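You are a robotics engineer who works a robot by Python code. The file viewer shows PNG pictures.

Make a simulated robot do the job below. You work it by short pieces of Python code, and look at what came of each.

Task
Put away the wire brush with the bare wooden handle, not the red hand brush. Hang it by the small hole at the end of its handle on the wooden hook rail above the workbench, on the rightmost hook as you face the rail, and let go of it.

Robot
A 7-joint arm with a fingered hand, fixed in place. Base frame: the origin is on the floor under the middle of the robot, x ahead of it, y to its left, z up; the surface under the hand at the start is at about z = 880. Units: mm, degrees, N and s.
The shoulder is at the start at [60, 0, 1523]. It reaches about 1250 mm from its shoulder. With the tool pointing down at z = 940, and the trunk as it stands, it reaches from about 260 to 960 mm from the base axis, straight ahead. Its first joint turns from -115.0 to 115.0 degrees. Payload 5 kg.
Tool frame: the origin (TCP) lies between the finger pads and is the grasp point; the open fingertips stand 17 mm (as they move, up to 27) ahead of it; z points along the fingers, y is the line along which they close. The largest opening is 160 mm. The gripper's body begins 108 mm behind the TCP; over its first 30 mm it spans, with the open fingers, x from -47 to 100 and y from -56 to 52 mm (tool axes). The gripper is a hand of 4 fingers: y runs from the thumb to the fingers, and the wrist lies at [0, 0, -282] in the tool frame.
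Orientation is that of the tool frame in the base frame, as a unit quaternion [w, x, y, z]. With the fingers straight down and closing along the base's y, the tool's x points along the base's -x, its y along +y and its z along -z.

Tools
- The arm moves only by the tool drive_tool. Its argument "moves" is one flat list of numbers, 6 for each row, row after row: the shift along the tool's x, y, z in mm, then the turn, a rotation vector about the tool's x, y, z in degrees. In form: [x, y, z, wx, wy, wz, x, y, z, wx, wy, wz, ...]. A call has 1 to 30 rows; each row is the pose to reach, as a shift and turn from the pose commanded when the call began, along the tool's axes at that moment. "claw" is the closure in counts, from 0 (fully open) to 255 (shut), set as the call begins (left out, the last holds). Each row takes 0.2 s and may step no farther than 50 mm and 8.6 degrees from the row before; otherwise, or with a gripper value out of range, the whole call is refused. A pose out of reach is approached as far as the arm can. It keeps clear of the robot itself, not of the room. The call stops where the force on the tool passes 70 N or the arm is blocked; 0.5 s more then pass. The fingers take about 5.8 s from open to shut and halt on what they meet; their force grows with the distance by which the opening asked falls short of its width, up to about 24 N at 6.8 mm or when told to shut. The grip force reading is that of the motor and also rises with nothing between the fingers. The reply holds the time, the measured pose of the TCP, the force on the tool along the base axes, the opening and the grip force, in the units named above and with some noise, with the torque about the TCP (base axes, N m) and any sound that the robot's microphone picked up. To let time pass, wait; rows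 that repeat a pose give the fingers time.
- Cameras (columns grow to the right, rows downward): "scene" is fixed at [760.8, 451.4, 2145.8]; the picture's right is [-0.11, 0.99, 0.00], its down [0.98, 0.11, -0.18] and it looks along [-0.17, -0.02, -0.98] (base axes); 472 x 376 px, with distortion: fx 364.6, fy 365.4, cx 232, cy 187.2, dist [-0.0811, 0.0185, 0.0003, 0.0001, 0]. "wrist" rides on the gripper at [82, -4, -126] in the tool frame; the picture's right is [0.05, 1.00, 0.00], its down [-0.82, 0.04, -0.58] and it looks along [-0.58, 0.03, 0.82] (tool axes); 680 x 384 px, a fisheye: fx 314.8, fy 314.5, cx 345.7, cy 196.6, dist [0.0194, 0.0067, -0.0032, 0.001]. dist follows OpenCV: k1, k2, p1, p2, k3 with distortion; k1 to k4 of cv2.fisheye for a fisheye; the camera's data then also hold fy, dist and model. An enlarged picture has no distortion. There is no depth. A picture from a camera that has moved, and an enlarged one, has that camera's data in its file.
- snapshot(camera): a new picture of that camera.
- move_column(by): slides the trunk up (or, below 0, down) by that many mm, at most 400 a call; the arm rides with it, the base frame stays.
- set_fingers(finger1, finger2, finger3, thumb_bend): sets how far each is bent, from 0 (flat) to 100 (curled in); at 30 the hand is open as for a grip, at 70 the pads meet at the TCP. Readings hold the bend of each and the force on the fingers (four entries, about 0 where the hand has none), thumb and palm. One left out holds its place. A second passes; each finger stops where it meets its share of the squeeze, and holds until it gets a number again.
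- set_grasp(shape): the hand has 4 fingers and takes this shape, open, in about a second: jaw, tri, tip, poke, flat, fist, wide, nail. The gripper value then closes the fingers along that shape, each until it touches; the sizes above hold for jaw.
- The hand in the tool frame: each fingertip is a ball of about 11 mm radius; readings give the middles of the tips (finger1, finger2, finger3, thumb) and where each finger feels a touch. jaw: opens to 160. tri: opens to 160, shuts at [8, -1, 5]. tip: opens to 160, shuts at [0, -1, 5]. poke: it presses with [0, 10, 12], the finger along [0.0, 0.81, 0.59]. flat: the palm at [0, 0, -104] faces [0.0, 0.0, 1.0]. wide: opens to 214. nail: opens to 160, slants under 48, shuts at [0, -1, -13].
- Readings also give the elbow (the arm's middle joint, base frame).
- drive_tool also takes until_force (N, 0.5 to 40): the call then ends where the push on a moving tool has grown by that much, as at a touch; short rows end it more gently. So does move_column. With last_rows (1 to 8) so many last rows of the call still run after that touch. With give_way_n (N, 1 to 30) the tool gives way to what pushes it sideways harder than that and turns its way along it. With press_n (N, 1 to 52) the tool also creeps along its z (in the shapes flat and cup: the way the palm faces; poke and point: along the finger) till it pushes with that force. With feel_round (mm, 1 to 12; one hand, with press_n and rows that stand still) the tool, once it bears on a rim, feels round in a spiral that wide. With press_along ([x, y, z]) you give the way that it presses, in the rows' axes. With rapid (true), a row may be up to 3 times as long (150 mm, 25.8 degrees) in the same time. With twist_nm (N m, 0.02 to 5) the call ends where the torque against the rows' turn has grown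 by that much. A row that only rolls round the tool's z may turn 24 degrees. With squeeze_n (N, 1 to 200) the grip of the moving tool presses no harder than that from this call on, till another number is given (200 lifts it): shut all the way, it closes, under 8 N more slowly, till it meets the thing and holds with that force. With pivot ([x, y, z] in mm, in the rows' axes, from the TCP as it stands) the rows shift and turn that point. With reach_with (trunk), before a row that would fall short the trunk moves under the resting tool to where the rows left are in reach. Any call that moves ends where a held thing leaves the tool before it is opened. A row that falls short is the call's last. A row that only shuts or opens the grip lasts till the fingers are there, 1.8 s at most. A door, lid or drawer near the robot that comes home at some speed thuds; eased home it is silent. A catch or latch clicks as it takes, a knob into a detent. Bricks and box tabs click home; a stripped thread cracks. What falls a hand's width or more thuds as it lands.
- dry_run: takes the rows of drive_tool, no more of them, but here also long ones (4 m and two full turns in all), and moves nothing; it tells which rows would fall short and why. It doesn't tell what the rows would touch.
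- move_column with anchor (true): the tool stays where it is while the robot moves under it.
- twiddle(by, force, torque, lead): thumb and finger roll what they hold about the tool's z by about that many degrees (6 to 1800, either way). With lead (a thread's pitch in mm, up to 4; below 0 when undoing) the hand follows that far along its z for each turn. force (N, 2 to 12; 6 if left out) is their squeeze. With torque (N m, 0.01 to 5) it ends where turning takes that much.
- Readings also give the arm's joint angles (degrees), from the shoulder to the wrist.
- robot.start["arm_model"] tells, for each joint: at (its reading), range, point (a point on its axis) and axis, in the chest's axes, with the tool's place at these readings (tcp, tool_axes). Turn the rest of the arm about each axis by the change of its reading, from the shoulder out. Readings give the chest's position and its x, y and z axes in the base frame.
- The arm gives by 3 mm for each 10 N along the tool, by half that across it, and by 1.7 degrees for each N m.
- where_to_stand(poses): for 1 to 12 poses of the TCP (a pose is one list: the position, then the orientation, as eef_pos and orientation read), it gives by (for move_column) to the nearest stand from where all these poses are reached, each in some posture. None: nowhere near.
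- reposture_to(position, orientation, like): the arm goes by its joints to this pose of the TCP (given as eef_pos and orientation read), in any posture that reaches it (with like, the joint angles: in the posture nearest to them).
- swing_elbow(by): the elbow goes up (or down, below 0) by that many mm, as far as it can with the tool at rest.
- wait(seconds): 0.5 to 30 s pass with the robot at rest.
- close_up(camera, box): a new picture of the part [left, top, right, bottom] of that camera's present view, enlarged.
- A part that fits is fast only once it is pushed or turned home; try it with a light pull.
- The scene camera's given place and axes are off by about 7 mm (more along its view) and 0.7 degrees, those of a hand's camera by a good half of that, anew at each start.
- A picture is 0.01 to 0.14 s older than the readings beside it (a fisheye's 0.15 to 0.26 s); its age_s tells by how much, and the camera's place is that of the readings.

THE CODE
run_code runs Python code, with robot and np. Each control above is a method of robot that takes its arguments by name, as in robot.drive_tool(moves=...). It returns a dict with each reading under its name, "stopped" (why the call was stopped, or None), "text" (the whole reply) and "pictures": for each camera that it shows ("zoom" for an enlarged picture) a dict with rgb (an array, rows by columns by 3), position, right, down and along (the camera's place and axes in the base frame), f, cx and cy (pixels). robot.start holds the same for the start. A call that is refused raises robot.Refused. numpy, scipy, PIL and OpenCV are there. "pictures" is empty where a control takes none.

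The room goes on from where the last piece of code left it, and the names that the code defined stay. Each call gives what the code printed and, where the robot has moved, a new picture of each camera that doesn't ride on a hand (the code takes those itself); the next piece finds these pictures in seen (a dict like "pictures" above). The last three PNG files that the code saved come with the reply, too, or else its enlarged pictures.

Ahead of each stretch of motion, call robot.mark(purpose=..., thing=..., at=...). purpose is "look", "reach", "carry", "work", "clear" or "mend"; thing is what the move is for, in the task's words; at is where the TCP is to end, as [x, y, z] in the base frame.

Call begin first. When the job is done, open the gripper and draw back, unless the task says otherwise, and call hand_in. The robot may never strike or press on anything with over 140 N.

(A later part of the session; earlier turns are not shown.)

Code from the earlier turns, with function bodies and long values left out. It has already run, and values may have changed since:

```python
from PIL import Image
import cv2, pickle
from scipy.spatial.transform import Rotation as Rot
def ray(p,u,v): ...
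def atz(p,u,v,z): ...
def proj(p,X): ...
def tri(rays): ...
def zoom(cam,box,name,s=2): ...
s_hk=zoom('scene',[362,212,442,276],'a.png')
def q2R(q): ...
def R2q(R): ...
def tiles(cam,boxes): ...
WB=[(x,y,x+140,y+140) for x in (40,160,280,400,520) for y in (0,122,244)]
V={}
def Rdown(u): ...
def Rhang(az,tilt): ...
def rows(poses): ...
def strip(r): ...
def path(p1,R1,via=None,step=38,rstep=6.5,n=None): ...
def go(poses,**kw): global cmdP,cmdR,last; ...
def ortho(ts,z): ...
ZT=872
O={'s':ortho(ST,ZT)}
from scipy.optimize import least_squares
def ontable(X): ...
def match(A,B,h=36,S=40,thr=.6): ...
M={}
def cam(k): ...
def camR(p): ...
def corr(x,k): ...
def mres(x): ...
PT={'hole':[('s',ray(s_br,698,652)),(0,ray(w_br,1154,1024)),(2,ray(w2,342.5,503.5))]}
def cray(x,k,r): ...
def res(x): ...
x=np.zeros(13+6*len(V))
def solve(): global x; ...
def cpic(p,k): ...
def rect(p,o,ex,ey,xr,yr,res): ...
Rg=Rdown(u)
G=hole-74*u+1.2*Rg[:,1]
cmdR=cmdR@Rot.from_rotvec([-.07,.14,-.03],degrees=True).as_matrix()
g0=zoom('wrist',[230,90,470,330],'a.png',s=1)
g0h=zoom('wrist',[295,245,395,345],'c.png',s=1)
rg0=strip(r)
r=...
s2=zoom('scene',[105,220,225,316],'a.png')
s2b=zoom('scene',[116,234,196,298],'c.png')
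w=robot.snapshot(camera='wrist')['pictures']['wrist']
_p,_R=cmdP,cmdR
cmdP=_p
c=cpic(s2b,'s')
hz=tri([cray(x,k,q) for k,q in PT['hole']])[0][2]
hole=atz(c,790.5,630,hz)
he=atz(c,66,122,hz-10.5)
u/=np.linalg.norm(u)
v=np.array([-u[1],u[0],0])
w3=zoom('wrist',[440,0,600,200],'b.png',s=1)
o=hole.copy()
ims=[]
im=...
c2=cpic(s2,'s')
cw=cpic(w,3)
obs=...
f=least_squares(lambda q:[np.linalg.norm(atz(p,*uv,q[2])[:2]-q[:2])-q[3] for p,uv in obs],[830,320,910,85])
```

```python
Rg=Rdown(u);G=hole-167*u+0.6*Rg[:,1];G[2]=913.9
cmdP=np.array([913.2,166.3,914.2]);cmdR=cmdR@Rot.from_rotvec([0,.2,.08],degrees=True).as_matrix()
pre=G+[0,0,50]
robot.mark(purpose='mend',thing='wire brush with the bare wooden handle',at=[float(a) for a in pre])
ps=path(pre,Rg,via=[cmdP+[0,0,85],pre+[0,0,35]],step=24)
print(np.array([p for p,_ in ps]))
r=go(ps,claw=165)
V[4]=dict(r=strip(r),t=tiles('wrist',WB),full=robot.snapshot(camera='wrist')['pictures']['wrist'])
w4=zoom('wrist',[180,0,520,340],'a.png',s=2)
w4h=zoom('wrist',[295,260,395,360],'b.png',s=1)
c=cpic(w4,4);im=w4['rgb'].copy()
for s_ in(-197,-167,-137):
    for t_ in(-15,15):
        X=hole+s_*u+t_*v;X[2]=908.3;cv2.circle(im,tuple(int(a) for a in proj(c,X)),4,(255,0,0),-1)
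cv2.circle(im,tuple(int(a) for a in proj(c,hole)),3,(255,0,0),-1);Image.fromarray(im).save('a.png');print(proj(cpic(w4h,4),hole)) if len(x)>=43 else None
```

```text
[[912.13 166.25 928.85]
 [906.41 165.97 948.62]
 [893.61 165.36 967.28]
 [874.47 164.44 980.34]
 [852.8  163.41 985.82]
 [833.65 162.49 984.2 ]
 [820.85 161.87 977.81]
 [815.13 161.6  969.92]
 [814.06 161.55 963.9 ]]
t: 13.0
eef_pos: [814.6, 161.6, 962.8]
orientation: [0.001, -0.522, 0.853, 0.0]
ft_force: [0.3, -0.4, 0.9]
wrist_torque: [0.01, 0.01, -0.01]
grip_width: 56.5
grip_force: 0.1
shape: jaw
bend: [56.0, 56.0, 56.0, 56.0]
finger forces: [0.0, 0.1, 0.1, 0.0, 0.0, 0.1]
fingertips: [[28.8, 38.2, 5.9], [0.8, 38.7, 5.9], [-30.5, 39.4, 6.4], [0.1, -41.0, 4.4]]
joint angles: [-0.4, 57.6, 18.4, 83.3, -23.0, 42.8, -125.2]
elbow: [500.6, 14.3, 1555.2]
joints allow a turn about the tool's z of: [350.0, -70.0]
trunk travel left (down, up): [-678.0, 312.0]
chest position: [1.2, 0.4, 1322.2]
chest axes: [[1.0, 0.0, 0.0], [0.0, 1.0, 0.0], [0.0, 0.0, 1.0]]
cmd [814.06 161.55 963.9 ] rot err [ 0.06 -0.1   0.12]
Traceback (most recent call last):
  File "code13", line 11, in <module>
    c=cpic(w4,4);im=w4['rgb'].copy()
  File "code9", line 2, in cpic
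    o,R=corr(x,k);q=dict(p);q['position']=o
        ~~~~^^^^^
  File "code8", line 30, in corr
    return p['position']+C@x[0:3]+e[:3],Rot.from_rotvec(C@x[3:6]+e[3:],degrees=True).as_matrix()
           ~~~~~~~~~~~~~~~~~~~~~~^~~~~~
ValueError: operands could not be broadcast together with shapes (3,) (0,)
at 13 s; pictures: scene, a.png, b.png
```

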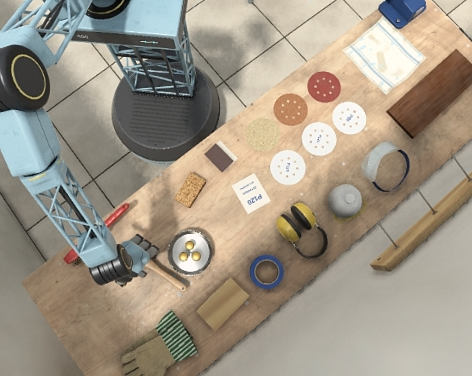

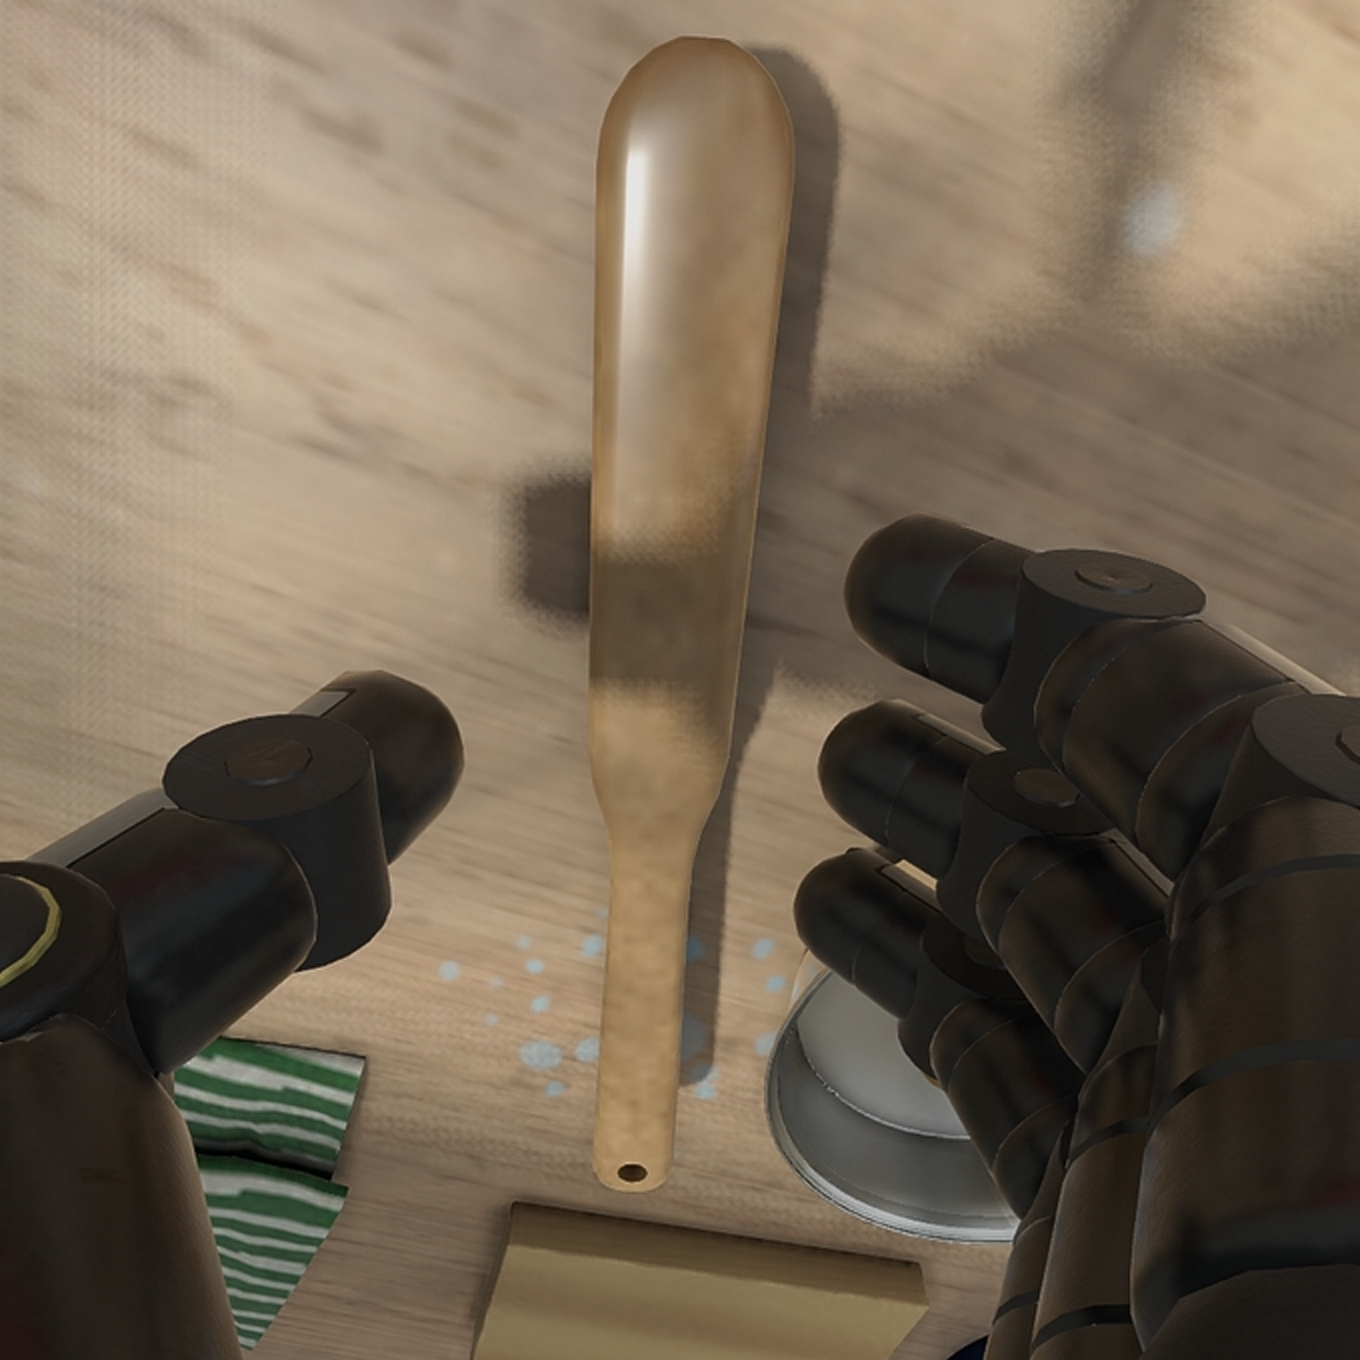

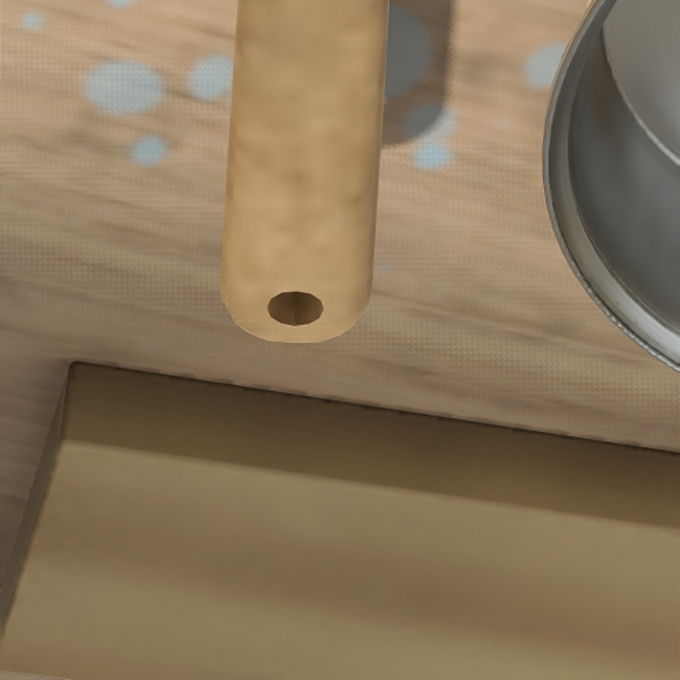

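```python
O[4]=ortho(V[4]['t'],ZT)
for a,b in [('s',4),(0,4),(2,4)]:
    M[a,b]=match(O[a],O[b]);print(a,b,len(M[a,b]))
PT['hole2']=[('s',ray(s2b,790.5,630)),(4,ray(w4h,295.5,308.5))]
solve()
h2=tri([cray(x,k,q) for k,q in PT['hole2']])[0]
assert np.linalg.norm(h2-hole)<2.5
robot.mark(purpose='reach',thing='wire brush with the bare wooden handle',at=[float(a) for a in G])
r=go(path(G+[0,0,.5],Rg,step=15))
V[5]=dict(r=strip(r),t=tiles('wrist',WB),full=robot.snapshot(camera='wrist')['pictures']['wrist'])
g0=zoom('wrist',[170,44,510,384],'a.png',s=1);g0h=zoom('wrist',[290,284,390,384],'b.png',s=1)
```

```text
s 4 152
0 4 176
2 4 155
hand [ 2.61 -0.71 -0.34  0.02 -0.02  0.01] +- [1.1  1.53 1.99 0.04 0.09 0.12]
scene [-2.63 -7.03  5.45 -0.15  0.34 -0.07] z 879.0429868055629 2.431321379819782
[[ 1.09  0.51 -0.4  -0.04  0.01 -0.  ]
 [-0.89 -0.49  0.64 -0.02 -0.04  0.05]
 [-1.01  0.73  0.23 -0.04  0.09 -0.12]
 [-0.04 -0.42  0.48  0.06  0.05  0.04]
 [ 0.92 -0.3  -0.95  0.   -0.07  0.02]]
{('s', 0): 0.18, ('s', 1): 0.18, ('s', 2): 0.17, (0, 1): 0.14, (0, 2): 0.2, (1, 2): 0.19, ('s', 3): 0.19, (0, 3): 0.21, (2, 3): 0.12, ('s', 4): 0.19, (0, 4): 0.2, (2, 4): 0.13}
hole (array([956.01, 224.21, 919.1 ]), [0.0, 0.0, 0.0])
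tip (array([ 652.23,  772.94, 1329.45]), [0.2, 0.2])
screw (array([ 734.06,  794.83, 1292.79]), [0.2, 0.2])
base (array([ 703.34,  824.19, 1318.15]), [0.2, 0.2])
hole2 (array([888.98, 309.75, 919.11]), [0.0, 0.0])
t: 14.3
eef_pos: [815.4, 161.8, 913.5]
orientation: [0.0, -0.522, 0.853, 0.0]
ft_force: [0.1, -0.1, 0.4]
wrist_torque: [0.0, -0.01, 0.02]
grip_width: 56.5
grip_force: 0.1
shape: jaw
bend: [56.0, 56.0, 56.0, 56.0]
finger forces: [0.0, 0.0, 0.0, 0.0, 0.1, 0.0]
fingertips: [[28.8, 38.2, 5.9], [0.8, 38.7, 5.9], [-30.5, 39.4, 6.4], [0.1, -41.0, 4.4]]
joint angles: [-1.5, 61.7, 16.6, 81.8, -23.1, 39.8, -125.2]
elbow: [519.5, 24.7, 1522.6]
joints allow a turn about the tool's z of: [350.0, -70.0]
trunk travel left (down, up): [-678.0, 312.0]
chest position: [1.5, 0.4, 1322.9]
chest axes: [[1.0, 0.0, -0.0002], [0.0, 1.0, 0.0], [0.0002, 0.0, 1.0]]
cmd [814.06 161.55 914.4 ] rot err [-0.   -0.    0.12]
at 14 s; pictures: scene, a.png, b.png
```

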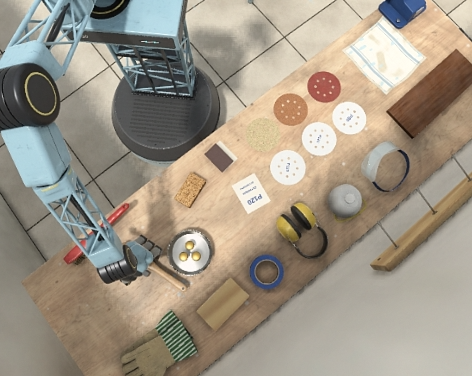

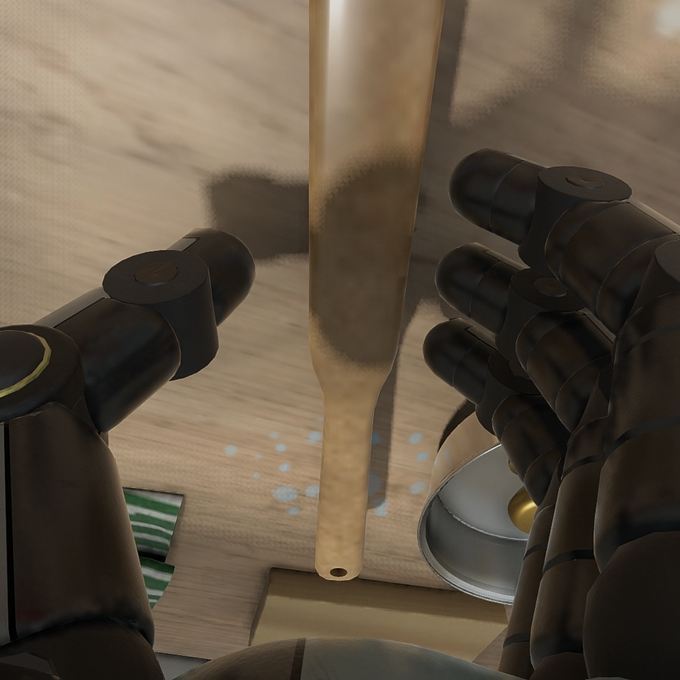

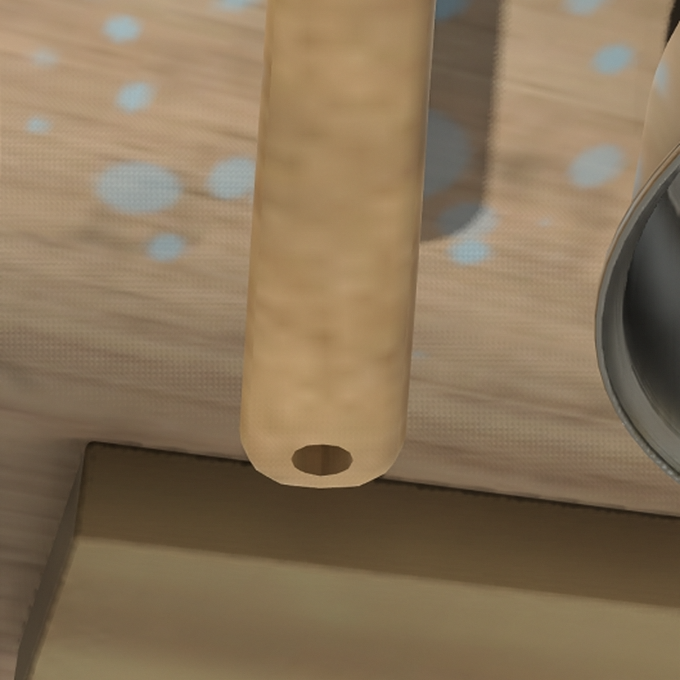

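```python
G2=cmdP+3.3*Rg[:,1]
robot.mark(purpose='reach',thing='wire brush with the bare wooden handle',at=[float(a) for a in G2])
r=go([(G2,Rg)]*9,claw=255)
V[6]=dict(r=strip(r),t=tiles('wrist',WB),full=robot.snapshot(camera='wrist')['pictures']['wrist'])
g1=zoom('wrist',[170,44,510,384],'a.png',s=1);g1h=zoom('wrist',[290,284,390,384],'b.png',s=1)
s6=zoom('scene',[116,234,196,298],'c.png')
```

```text
t: 16.6
eef_pos: [812.0, 163.9, 914.1]
orientation: [0.001, -0.522, 0.853, 0.0]
ft_force: [0.0, 0.0, 0.2]
mean force: [-0.17, 0.13, 0.02]
wrist_torque: [0.02, -0.01, 0.02]
grip_width: 25.8
grip_force: 23.7
shape: jaw
bend: [64.0, 64.0, 64.0, 63.0]
finger forces: [6.5, 8.4, 7.5, 0.0, 22.4, 0.0]
fingertips: [[29.7, 23.1, 6.2], [-0.5, 22.1, 6.9], [-30.5, 21.8, 5.8], [0.0, -24.7, 3.9]]
touch: [[29.8, 15.7, 5.7], [-0.1, 14.0, 6.1], [-28.6, 13.0, 6.4], [-0.3, -14.9, 3.9]]
joint angles: [-1.7, 61.5, 16.6, 82.3, -23.1, 39.6, -124.9]
elbow: [520.0, 28.0, 1527.4]
joints allow a turn about the tool's z of: [350.0, -70.0]
trunk travel left (down, up): [-678.0, 312.0]
chest position: [1.4, 0.5, 1322.8]
chest axes: [[1.0, 0.0, -0.0001], [0.0, 1.0, -0.0001], [0.0001, 0.0001, 1.0]]
cmd [811.12 163.05 914.4 ] rot err [ 0.06 -0.1   0.12]
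at 17 s; pictures: scene, a.png, b.png, c.png
```

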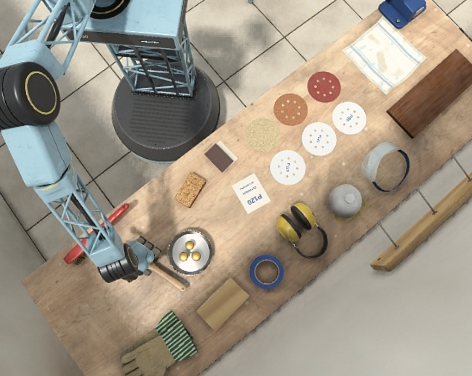

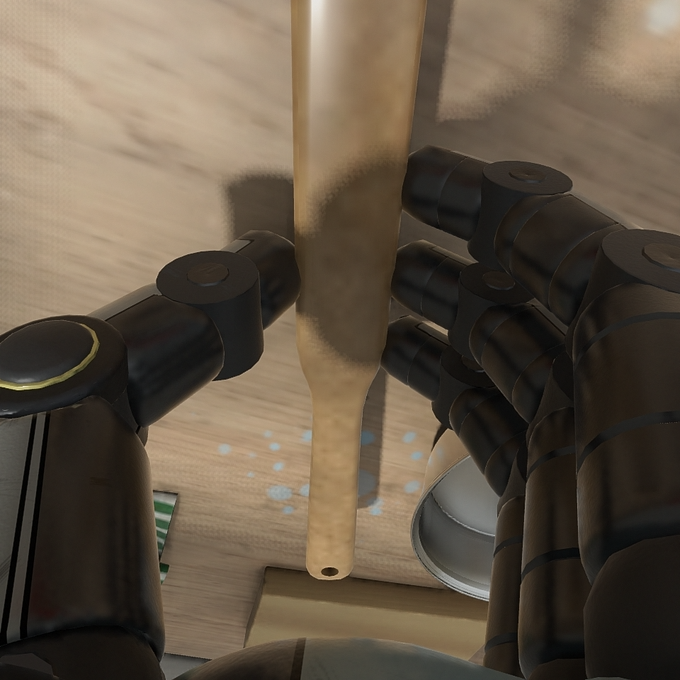

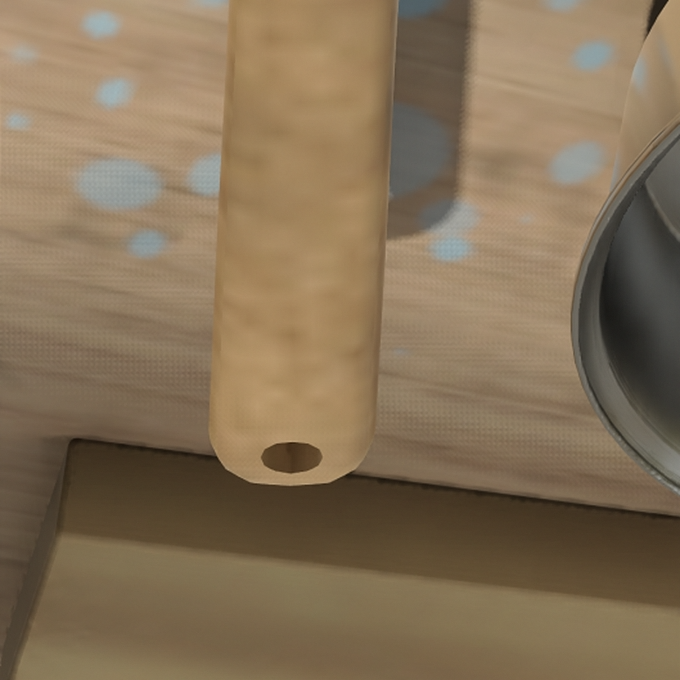

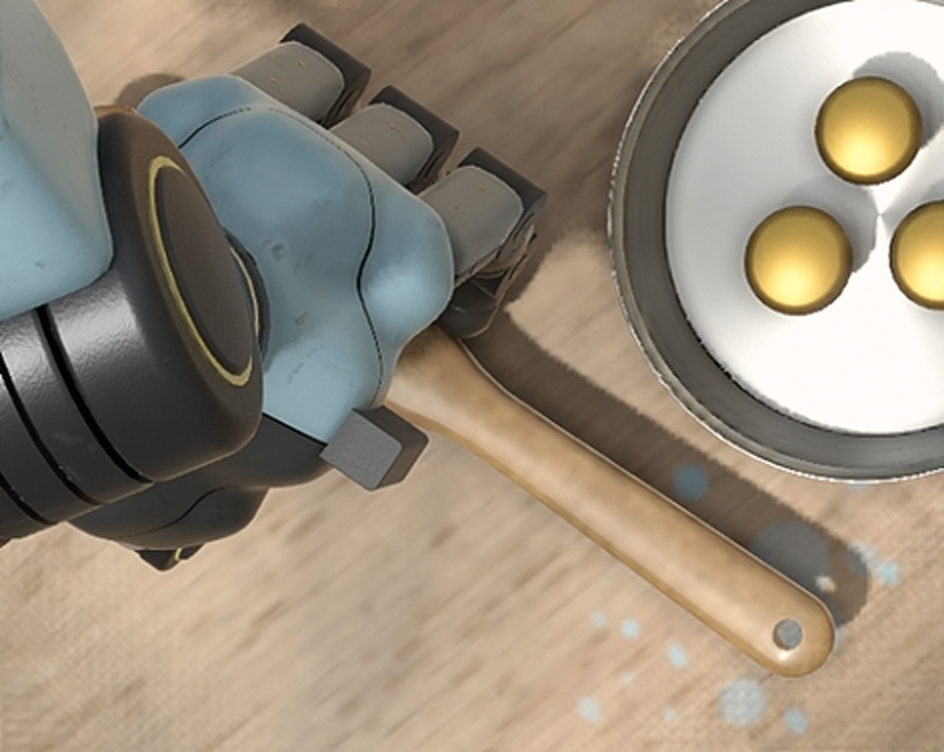

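```python
for k in(5,6):
    O[k]=ortho(V[k]['t'],ZT)
    for a in('s',4): M[a,k]=match(O[a],O[k])
PT['hole2'].append((5,ray(g0h,322,460)))
PT['hole3']=[('s',ray(s6,788,634)),(6,ray(g1h,291.5,457.5))]
solve()
def toolpose(k):
    p=cam(k);o,R=corr(x,k);C=camR(p);e=x[13+6*k:19+6*k]
    Rt=Rot.from_rotvec(e[3:],degrees=True).as_matrix()@C@CT.T
    return p['position']+e[:3]-Rt@cT,Rt
CT=Rot.from_matrix([q2R(V[k]['r']['orientation']).T@camR(cam(k)) for k in V]).mean().as_matrix()
cTs=np.array([q2R(V[k]['r']['orientation']).T@(cam(k)['position']-V[k]['r']['eef_pos']) for k in V]);cT=cTs.mean(0);print(cTs)
pt=lambda n:tri([cray(x,k,q) for k,q in PT[n]])[0]
p6,R6=toolpose(6);hT=R6.T@(pt('hole3')-p6);print('hole in tool',hT)
tip=pt('tip');Rh=Rhang(45,8)
A=tip-Rh@hT-70*Rh[:,2]-42*Rh[:,1]+35*Rh[:,0]
p0,R0=cmdP.copy(),cmdR.copy();rv=Rot.from_matrix(R0.T@Rh).as_rotvec();N=26
t=np.arange(1,N+1)/N;s=.25*t+.75*(3*t*t-2*t**3)
c1=p0+[0,0,230];c2=A-130*Rh[:,1]-60*Rh[:,2]-[0,0,15]
tr=np.clip((t-.12)/.88,0,1);sr=.3*tr+.7*(3*tr*tr-2*tr**3)
ps=[((1-a)**3*p0+3*a*(1-a)**2*c1+3*a*a*(1-a)*c2+a**3*A,R0@Rot.from_rotvec(rv*b).as_matrix()) for a,b in zip(s,sr)]
print('head end z',[int((p+R@[92,0,35])[2]) for p,R in ps]);print('handle toward wall',[int((p+R@[-180,0,10])[:2].sum()/2**.5) for p,R in ps])
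d=robot.dry_run(moves=rows(ps+[(tip-Rh@hT+50*Rh[:,2],Rh)]));print(d['text'])
if 'every row is in reach' in d['text']:
    robot.mark(purpose='carry',thing='wire brush to the rightmost hook',at=[float(a) for a in A])
    r=go(ps)
    V[7]=dict(r=strip(r),t=tiles('wrist',WB),full=robot.snapshot(camera='wrist')['pictures']['wrist'])
    g7=zoom('wrist',[170,44,510,384],'a.png',s=2);g7h=zoom('wrist',[290,284,390,384],'b.png',s=1)
    s7=zoom('scene',[310,175,410,255],'c.png')
```

```text
hand [ 2.44 -1.24 -0.62  0.01 -0.05  0.04] +- [0.92 1.48 1.98 0.03 0.08 0.11]
scene [-2.79 -7.33  5.53 -0.14  0.34 -0.02] z 879.0550175450065 2.4133736504503025
[[ 1.15  0.49 -0.31 -0.04  0.02 -0.  ]
 [-0.83 -0.53  0.74 -0.01 -0.03  0.05]
 [-1.51  0.77  0.33 -0.05  0.1  -0.12]
 [-0.54 -0.38  0.58  0.06  0.06  0.04]
 [ 0.32 -0.17 -0.84 -0.   -0.06  0.02]
 [ 0.65  0.19 -0.31  0.   -0.   -0.  ]
 [ 0.83 -0.35 -0.17  0.02 -0.05  0.  ]]
{('s', 0): 0.18, ('s', 1): 0.17, ('s', 2): 0.16, (0, 1): 0.14, (0, 2): 0.2, (1, 2): 0.2, ('s', 3): 0.18, (0, 3): 0.21, (2, 3): 0.12, ('s', 4): 0.19, (0, 4): 0.2, (2, 4): 0.12, ('s', 5): 0.21, (4, 5): 0.15, ('s', 6): 0.23, (4, 6): 0.16}
hole (array([955.42, 223.6 , 919.1 ]), [0.0, 0.0, 0.0])
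tip (array([ 652.06,  772.64, 1329.38]), [0.2, 0.2])
screw (array([ 733.9 ,  794.45, 1292.73]), [0.2, 0.2])
base (array([ 703.21,  823.84, 1318.09]), [0.2, 0.2])
hole2 (array([888.45, 309.2 , 919.18]), [0.0, 0.1, 0.1])
hole3 (array([889.53, 308.7 , 919.42]), [0.0, 0.0])
[[  80.55   -4.15 -124.77]
 [  79.05   -4.25 -123.97]
 [  79.2    -5.32 -124.03]
 [  78.95   -6.4  -123.95]
 [  80.32   -6.03 -125.93]
 [  81.49   -4.92 -125.7 ]
 [  80.78   -5.59 -125.13]]
hole in tool [-164.8    -2.14   -4.68]
head end z [888, 900, 916, 931, 947, 963, 977, 991, 1002, 1012, 1020, 1026, 1031, 1034, 1036, 1037, 1038, 1038, 1039, 1039, 1040, 1040, 1041, 1042, 1043, 1044]
handle toward wall [860, 860, 861, 863, 867, 872, 878, 886, 894, 903, 913, 922, 931, 939, 946, 952, 957, 960, 961, 961, 960, 959, 956, 954, 951, 949]
every row is in reach
fingertips at the last pose, as now bent (base frame): [[657.0, 814.0, 1129.0], [661.0, 816.0, 1158.0], [664.0, 819.0, 1188.0], [693.0, 781.0, 1159.0]]
t: 23.0
eef_pos: [613.8, 677.3, 1141.3]
orientation: [0.607, -0.287, 0.697, 0.251]
ft_force: [-0.6, -0.5, -1.8]
wrist_torque: [-0.02, 0.0, 0.01]
grip_width: 25.7
grip_force: 23.9
shape: jaw
bend: [64.0, 64.0, 64.0, 63.0]
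finger forces: [6.6, 8.4, 7.5, 0.1, 22.6, 0.1]
fingertips: [[29.7, 23.1, 6.2], [-0.5, 22.1, 6.9], [-30.5, 21.8, 5.8], [0.0, -24.7, 3.9]]
touch: [[30.3, 15.6, 6.4], [0.0, 13.5, 6.5], [-29.4, 14.1, 5.9], [0.3, -15.3, 4.0]]
joint angles: [-32.4, 54.7, 26.1, 111.1, 6.2, -66.8, -112.9]
elbow: [410.7, 246.5, 1577.9]
joints allow a turn about the tool's z of: [190.0, -140.0]
trunk travel left (down, up): [-678.0, 312.0]
chest position: [-0.8, 0.9, 1322.8]
chest axes: [[1.0, 0.0, 0.0], [0.0, 1.0, -0.0002], [0.0, 0.0002, 1.0]]
cmd [ 614.84  679.06 1140.61] rot err [ 0.15 -0.14  0.11]
at 23 s; pictures: scene, a.png, b.png, c.png
```

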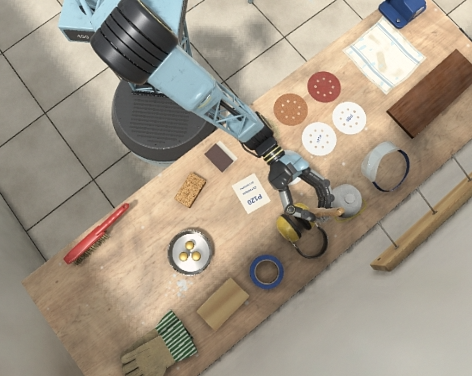

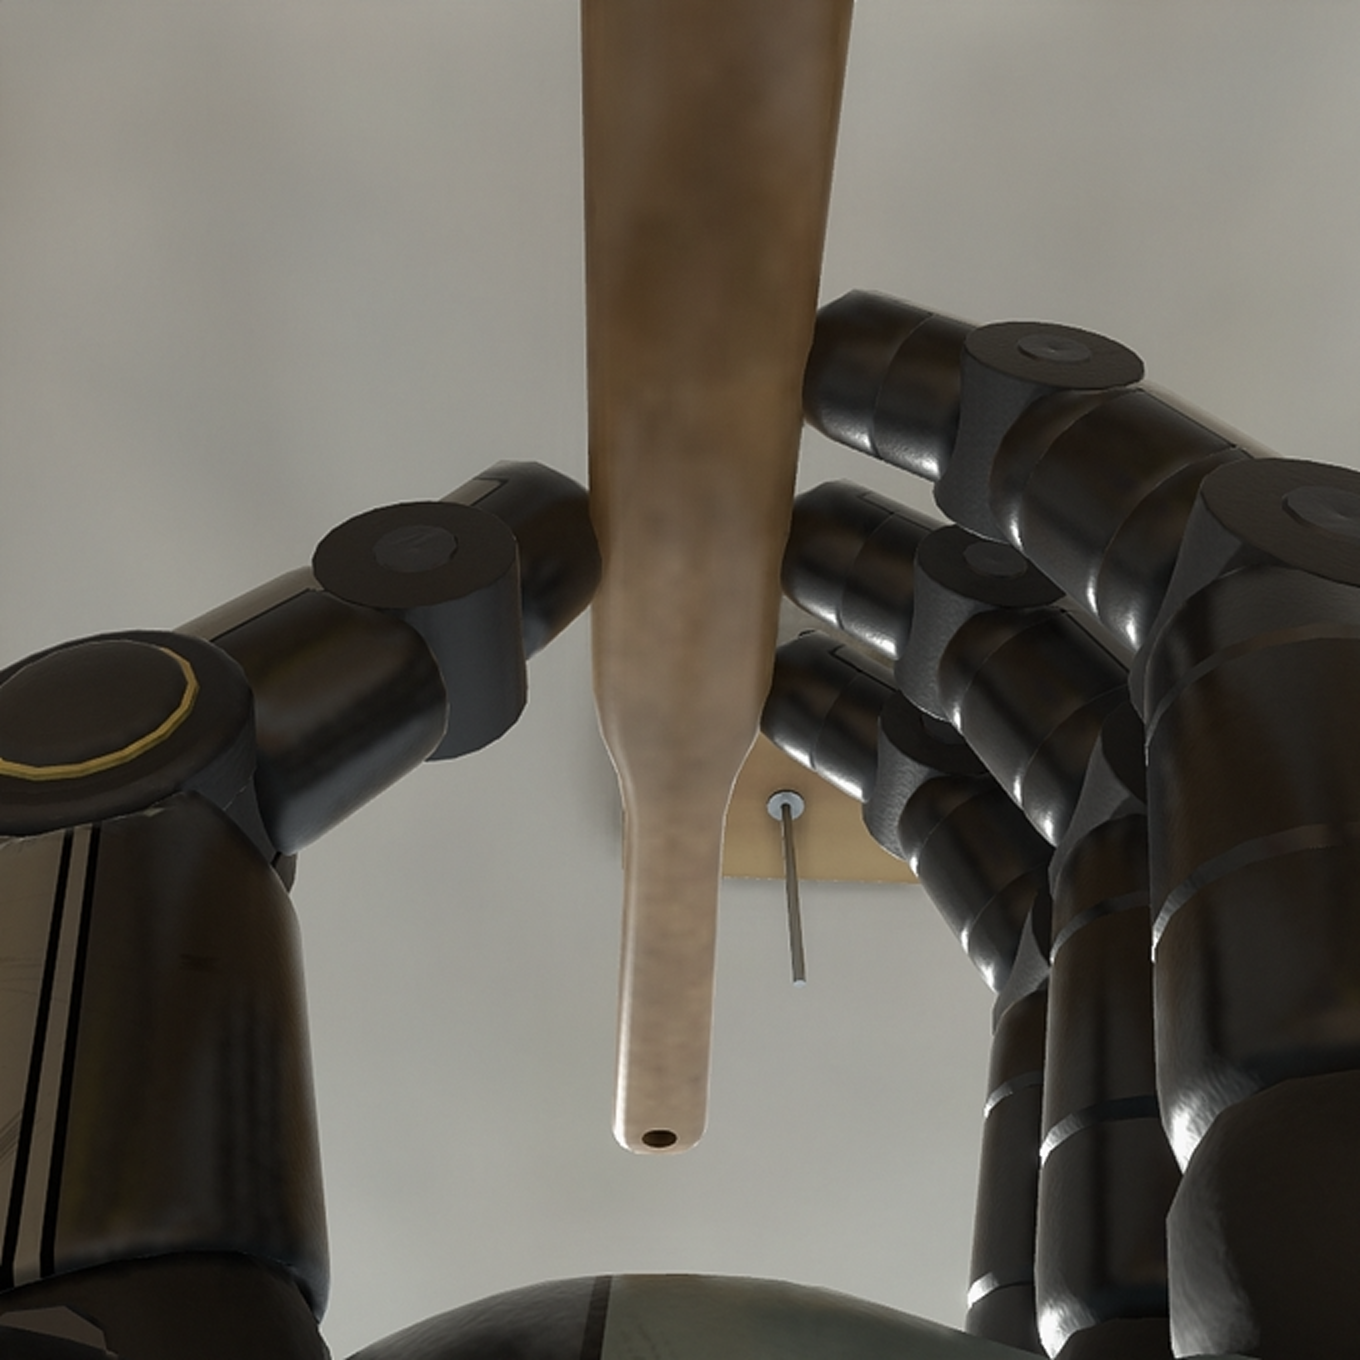

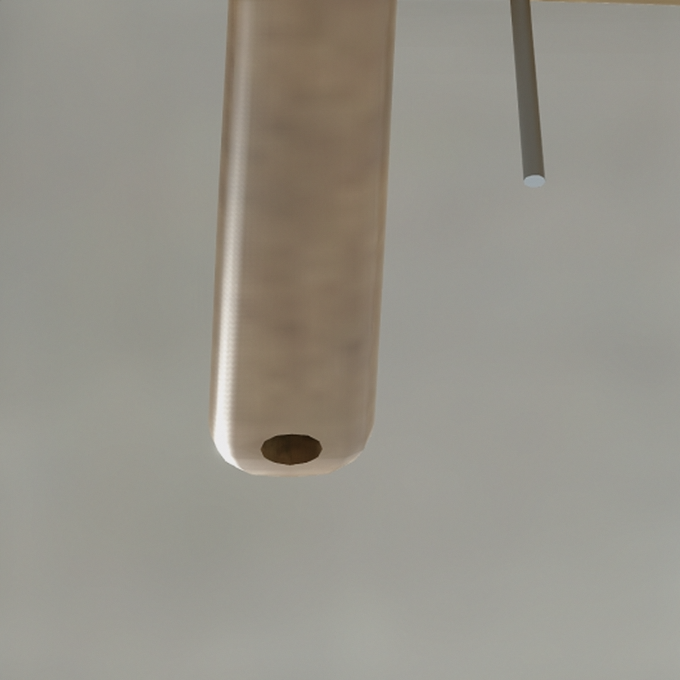

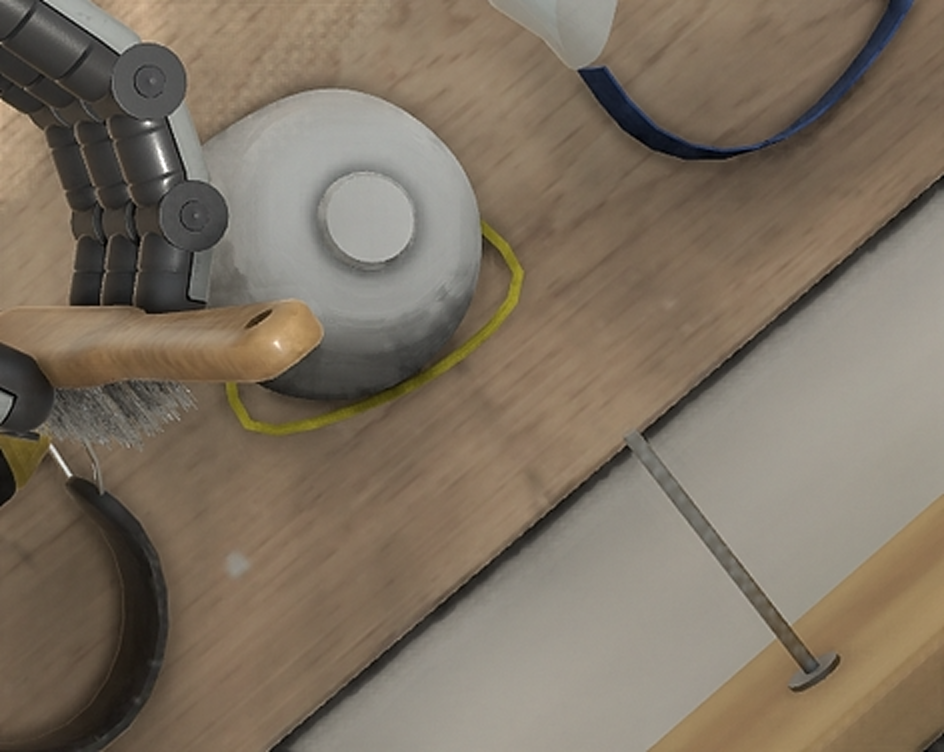

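```python
g7p=zoom('wrist',[340,250,410,325],'a.png',s=1)
s7z=zoom('scene',[325,195,385,243],'c.png')
def crop(p,uv,h=40,k=6):
    a,b=int(uv[0]),int(uv[1]);im=cv2.resize(p['rgb'][b-h:b+h,a-h:a+h],None,fx=k,fy=k,interpolation=cv2.INTER_CUBIC)
    cv2.drawMarker(im,(int((uv[0]-a+h+.5)*k),int((uv[1]-b+h+.5)*k)),(255,0,0),cv2.MARKER_CROSS,14,1);return im
Image.fromarray(np.vstack([np.hstack([crop(s7,(259,319)),crop(s7,(633.5,437)),crop(s_hk,(180,117))]),np.hstack([crop(g7h,(291.5,449.5)),crop(g7h,(534.5,181)),crop(g7,(785.5,807))])])).save('b.png')
PT['tip']+=[(7,ray(g7h,534.5,181))];PT['base']+=[(7,ray(g7,785.5,807))]
PT['hole7']=[('s',ray(s7,259,319)),(7,ray(g7h,291.5,449.5))]
solve()
p7,R7=toolpose(7);print(p7,'hole in tool',R7.T@(pt('hole7')-p7),'tip-hole',Rh.T@(pt('tip')-pt('hole7')))
d=pt('base')-pt('tip');print(np.linalg.norm(d),np.degrees(np.arctan2(d[1],d[0])),np.degrees(np.arcsin(d[2]/np.linalg.norm(d))))
```

```text
hand [ 1.95 -3.27  1.33  0.03 -0.01 -0.01] +- [0.76 1.13 1.48 0.03 0.07 0.09]
scene [-3.32 -7.67  7.83 -0.16  0.33 -0.09] z 876.1962404659845 1.7647567942077926
[[ 1.24  0.13 -0.07 -0.04  0.01 -0.  ]
 [-0.71 -0.9   0.88 -0.01 -0.04  0.05]
 [-1.51  0.94  0.36 -0.04  0.09 -0.12]
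 [-0.56 -0.2   0.56  0.07  0.05  0.04]
 [ 0.14 -0.15 -0.83  0.01 -0.06  0.02]
 [ 0.48  0.22 -0.33  0.01 -0.01 -0.  ]
 [ 0.65 -0.32 -0.18  0.03 -0.06  0.  ]
 [ 0.34  0.32 -0.39 -0.07  0.06  0.02]]
{('s', 0): 0.18, ('s', 1): 0.18, ('s', 2): 0.16, (0, 1): 0.14, (0, 2): 0.2, (1, 2): 0.19, ('s', 3): 0.18, (0, 3): 0.21, (2, 3): 0.12, ('s', 4): 0.19, (0, 4): 0.2, (2, 4): 0.12, ('s', 5): 0.21, (4, 5): 0.15, ('s', 6): 0.23, (4, 6): 0.16}
hole (array([955.4 , 223.22, 916.27]), [0.0, 0.0, 0.0])
tip (array([ 651.06,  771.93, 1327.03]), [0.3, 0.1, 0.2])
screw (array([ 733.02,  794.04, 1290.12]), [0.2, 0.2])
base (array([ 702.32,  823.3 , 1315.56]), [0.1, 0.3, 0.2])
hole2 (array([888.3 , 308.77, 916.35]), [0.0, 0.1, 0.1])
hole3 (array([889.37, 308.28, 916.59]), [0.0, 0.0])
hole7 (array([ 628.22,  688.69, 1295.17]), [0.1, 0.1])
[ 613.91  678.11 1138.39] hole in tool [-157.71   -2.45   -3.95] tip-hole [-41.99  42.72  69.84]
73.47480999139411 45.05619394836428 -8.981959373376771
at 23 s; pictures: a.png, c.png, b.png
```

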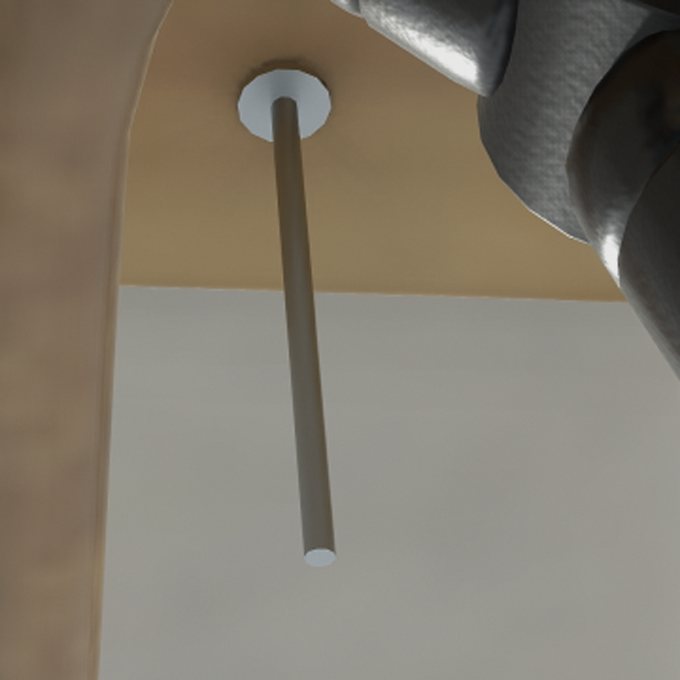

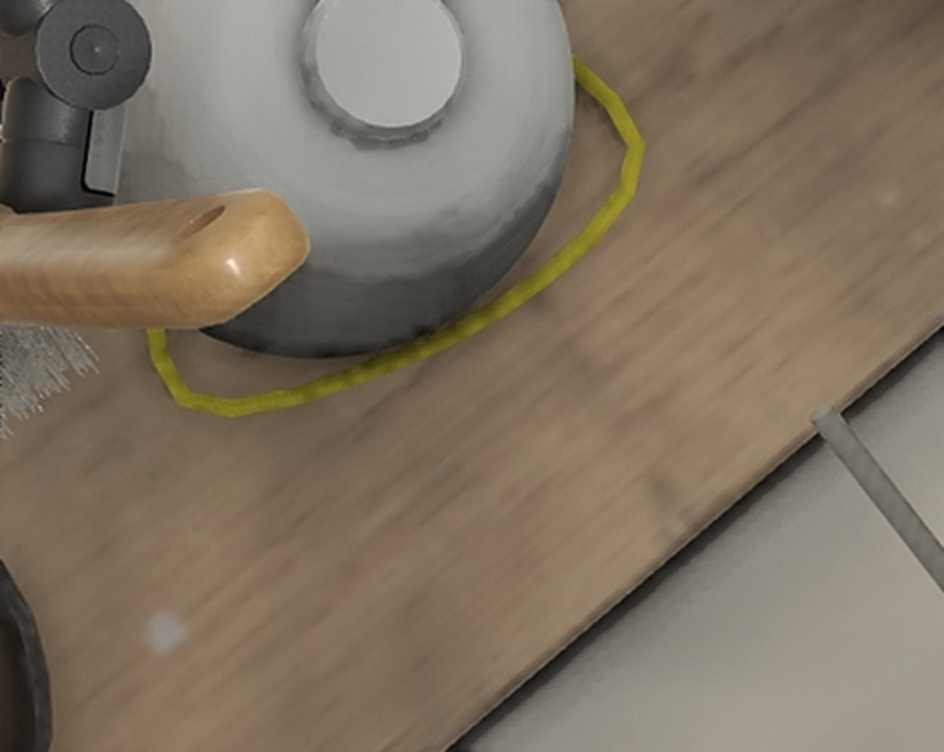

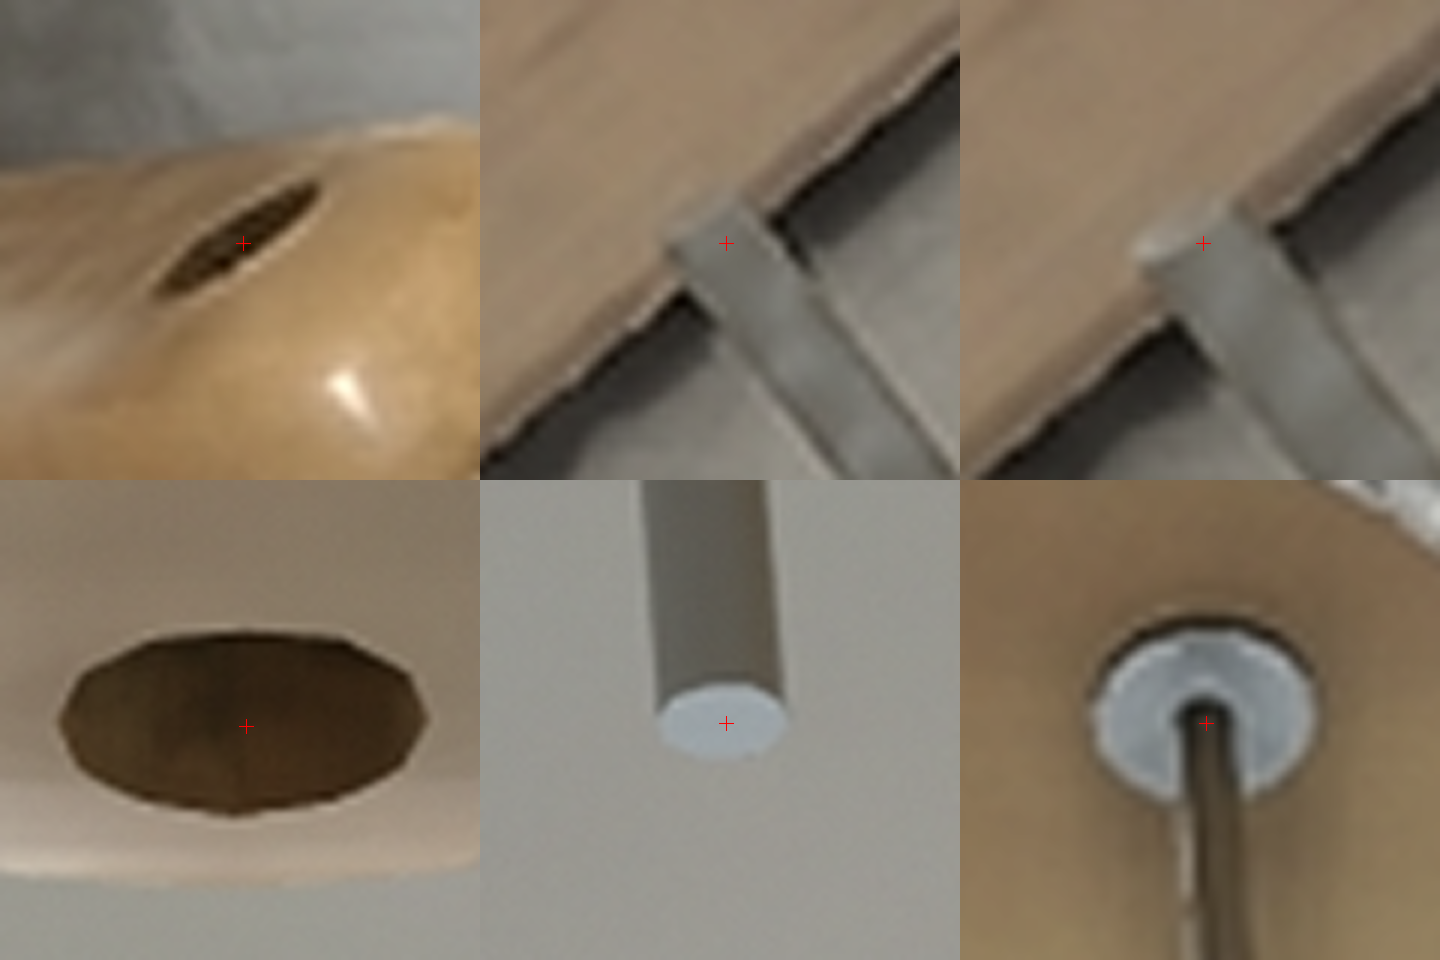

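```python
ims=[];E={}
for p,k in [(g1,6),(g7,7)]:
    pk,Rk=toolpose(k);c=cpic(p,k)
    im=rect(c,pk+Rk@[0,0,5],-Rk[:,0],Rk[:,1],(-90,210),(-22,22),.2)
    for xx in range(-50,201,25): im[::8,int((xx+90)/.2)]=(0,0,255)
    ims.append(im)
for k in(6,7):
    pk,Rk=toolpose(k);c=cpic(V[k]['t'][7],k)
    im=rect(c,pk+Rk@[0,0,5],-Rk[:,0],Rk[:,1],(-10,95),(-20,20),.07)
    for xx in range(0,91,10): im[::8,int((xx+10)/.07)]=(0,0,255)
    ims.append(im)
Image.fromarray(np.vstack(ims)).save('a.png')
p6,R6=toolpose(6);print(R6.T@(pt('hole3')-p6))
Image.fromarray(np.hstack([V[6]['t'][6]['rgb'],V[7]['t'][6]['rgb']])).save('b.png')
for k in V: print(k,q2R(V[k]['r']['orientation']).T@(cam(k)['position']-V[k]['r']['eef_pos']),Rot.from_matrix(q2R(V[k]['r']['orientation']).T@camR(cam(k))@CT.T).as_rotvec(degrees=True),toolpose(k)[0]-V[k]['r']['eef_pos'])
```

```text
[-164.38   -2.36   -1.81]
0 [  80.55   -4.15 -124.77] [ 0.09  0.01 -0.06] [ 0.7   1.03 -0.11]
1 [  79.05   -4.25 -123.97] [0.14 0.07 0.  ] [ 0.22 -0.19  0.03]
2 [  79.2    -5.32 -124.03] [-0.02 -0.02  0.18] [-0.8   1.33 -0.48]
3 [  78.95   -6.4  -123.95] [-0.    0.05 -0.04] [ 0.74  0.12 -0.31]
4 [  80.32   -6.03 -125.93] [-0.09 -0.01 -0.05] [ 0.6  -0.59  0.38]
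5 [  81.49   -4.92 -125.7 ] [-0.03 -0.1   0.  ] [-0.39 -0.66  0.75]
6 [  80.78   -5.59 -125.13] [-0.08 -0.   -0.03] [ 0.56 -0.98  0.24]
7 [  82.56   -5.15 -124.21] [-0.15 -0.11 -0.03] [ 0.11  0.81 -2.91]
at 23 s; pictures: a.png, b.png
```

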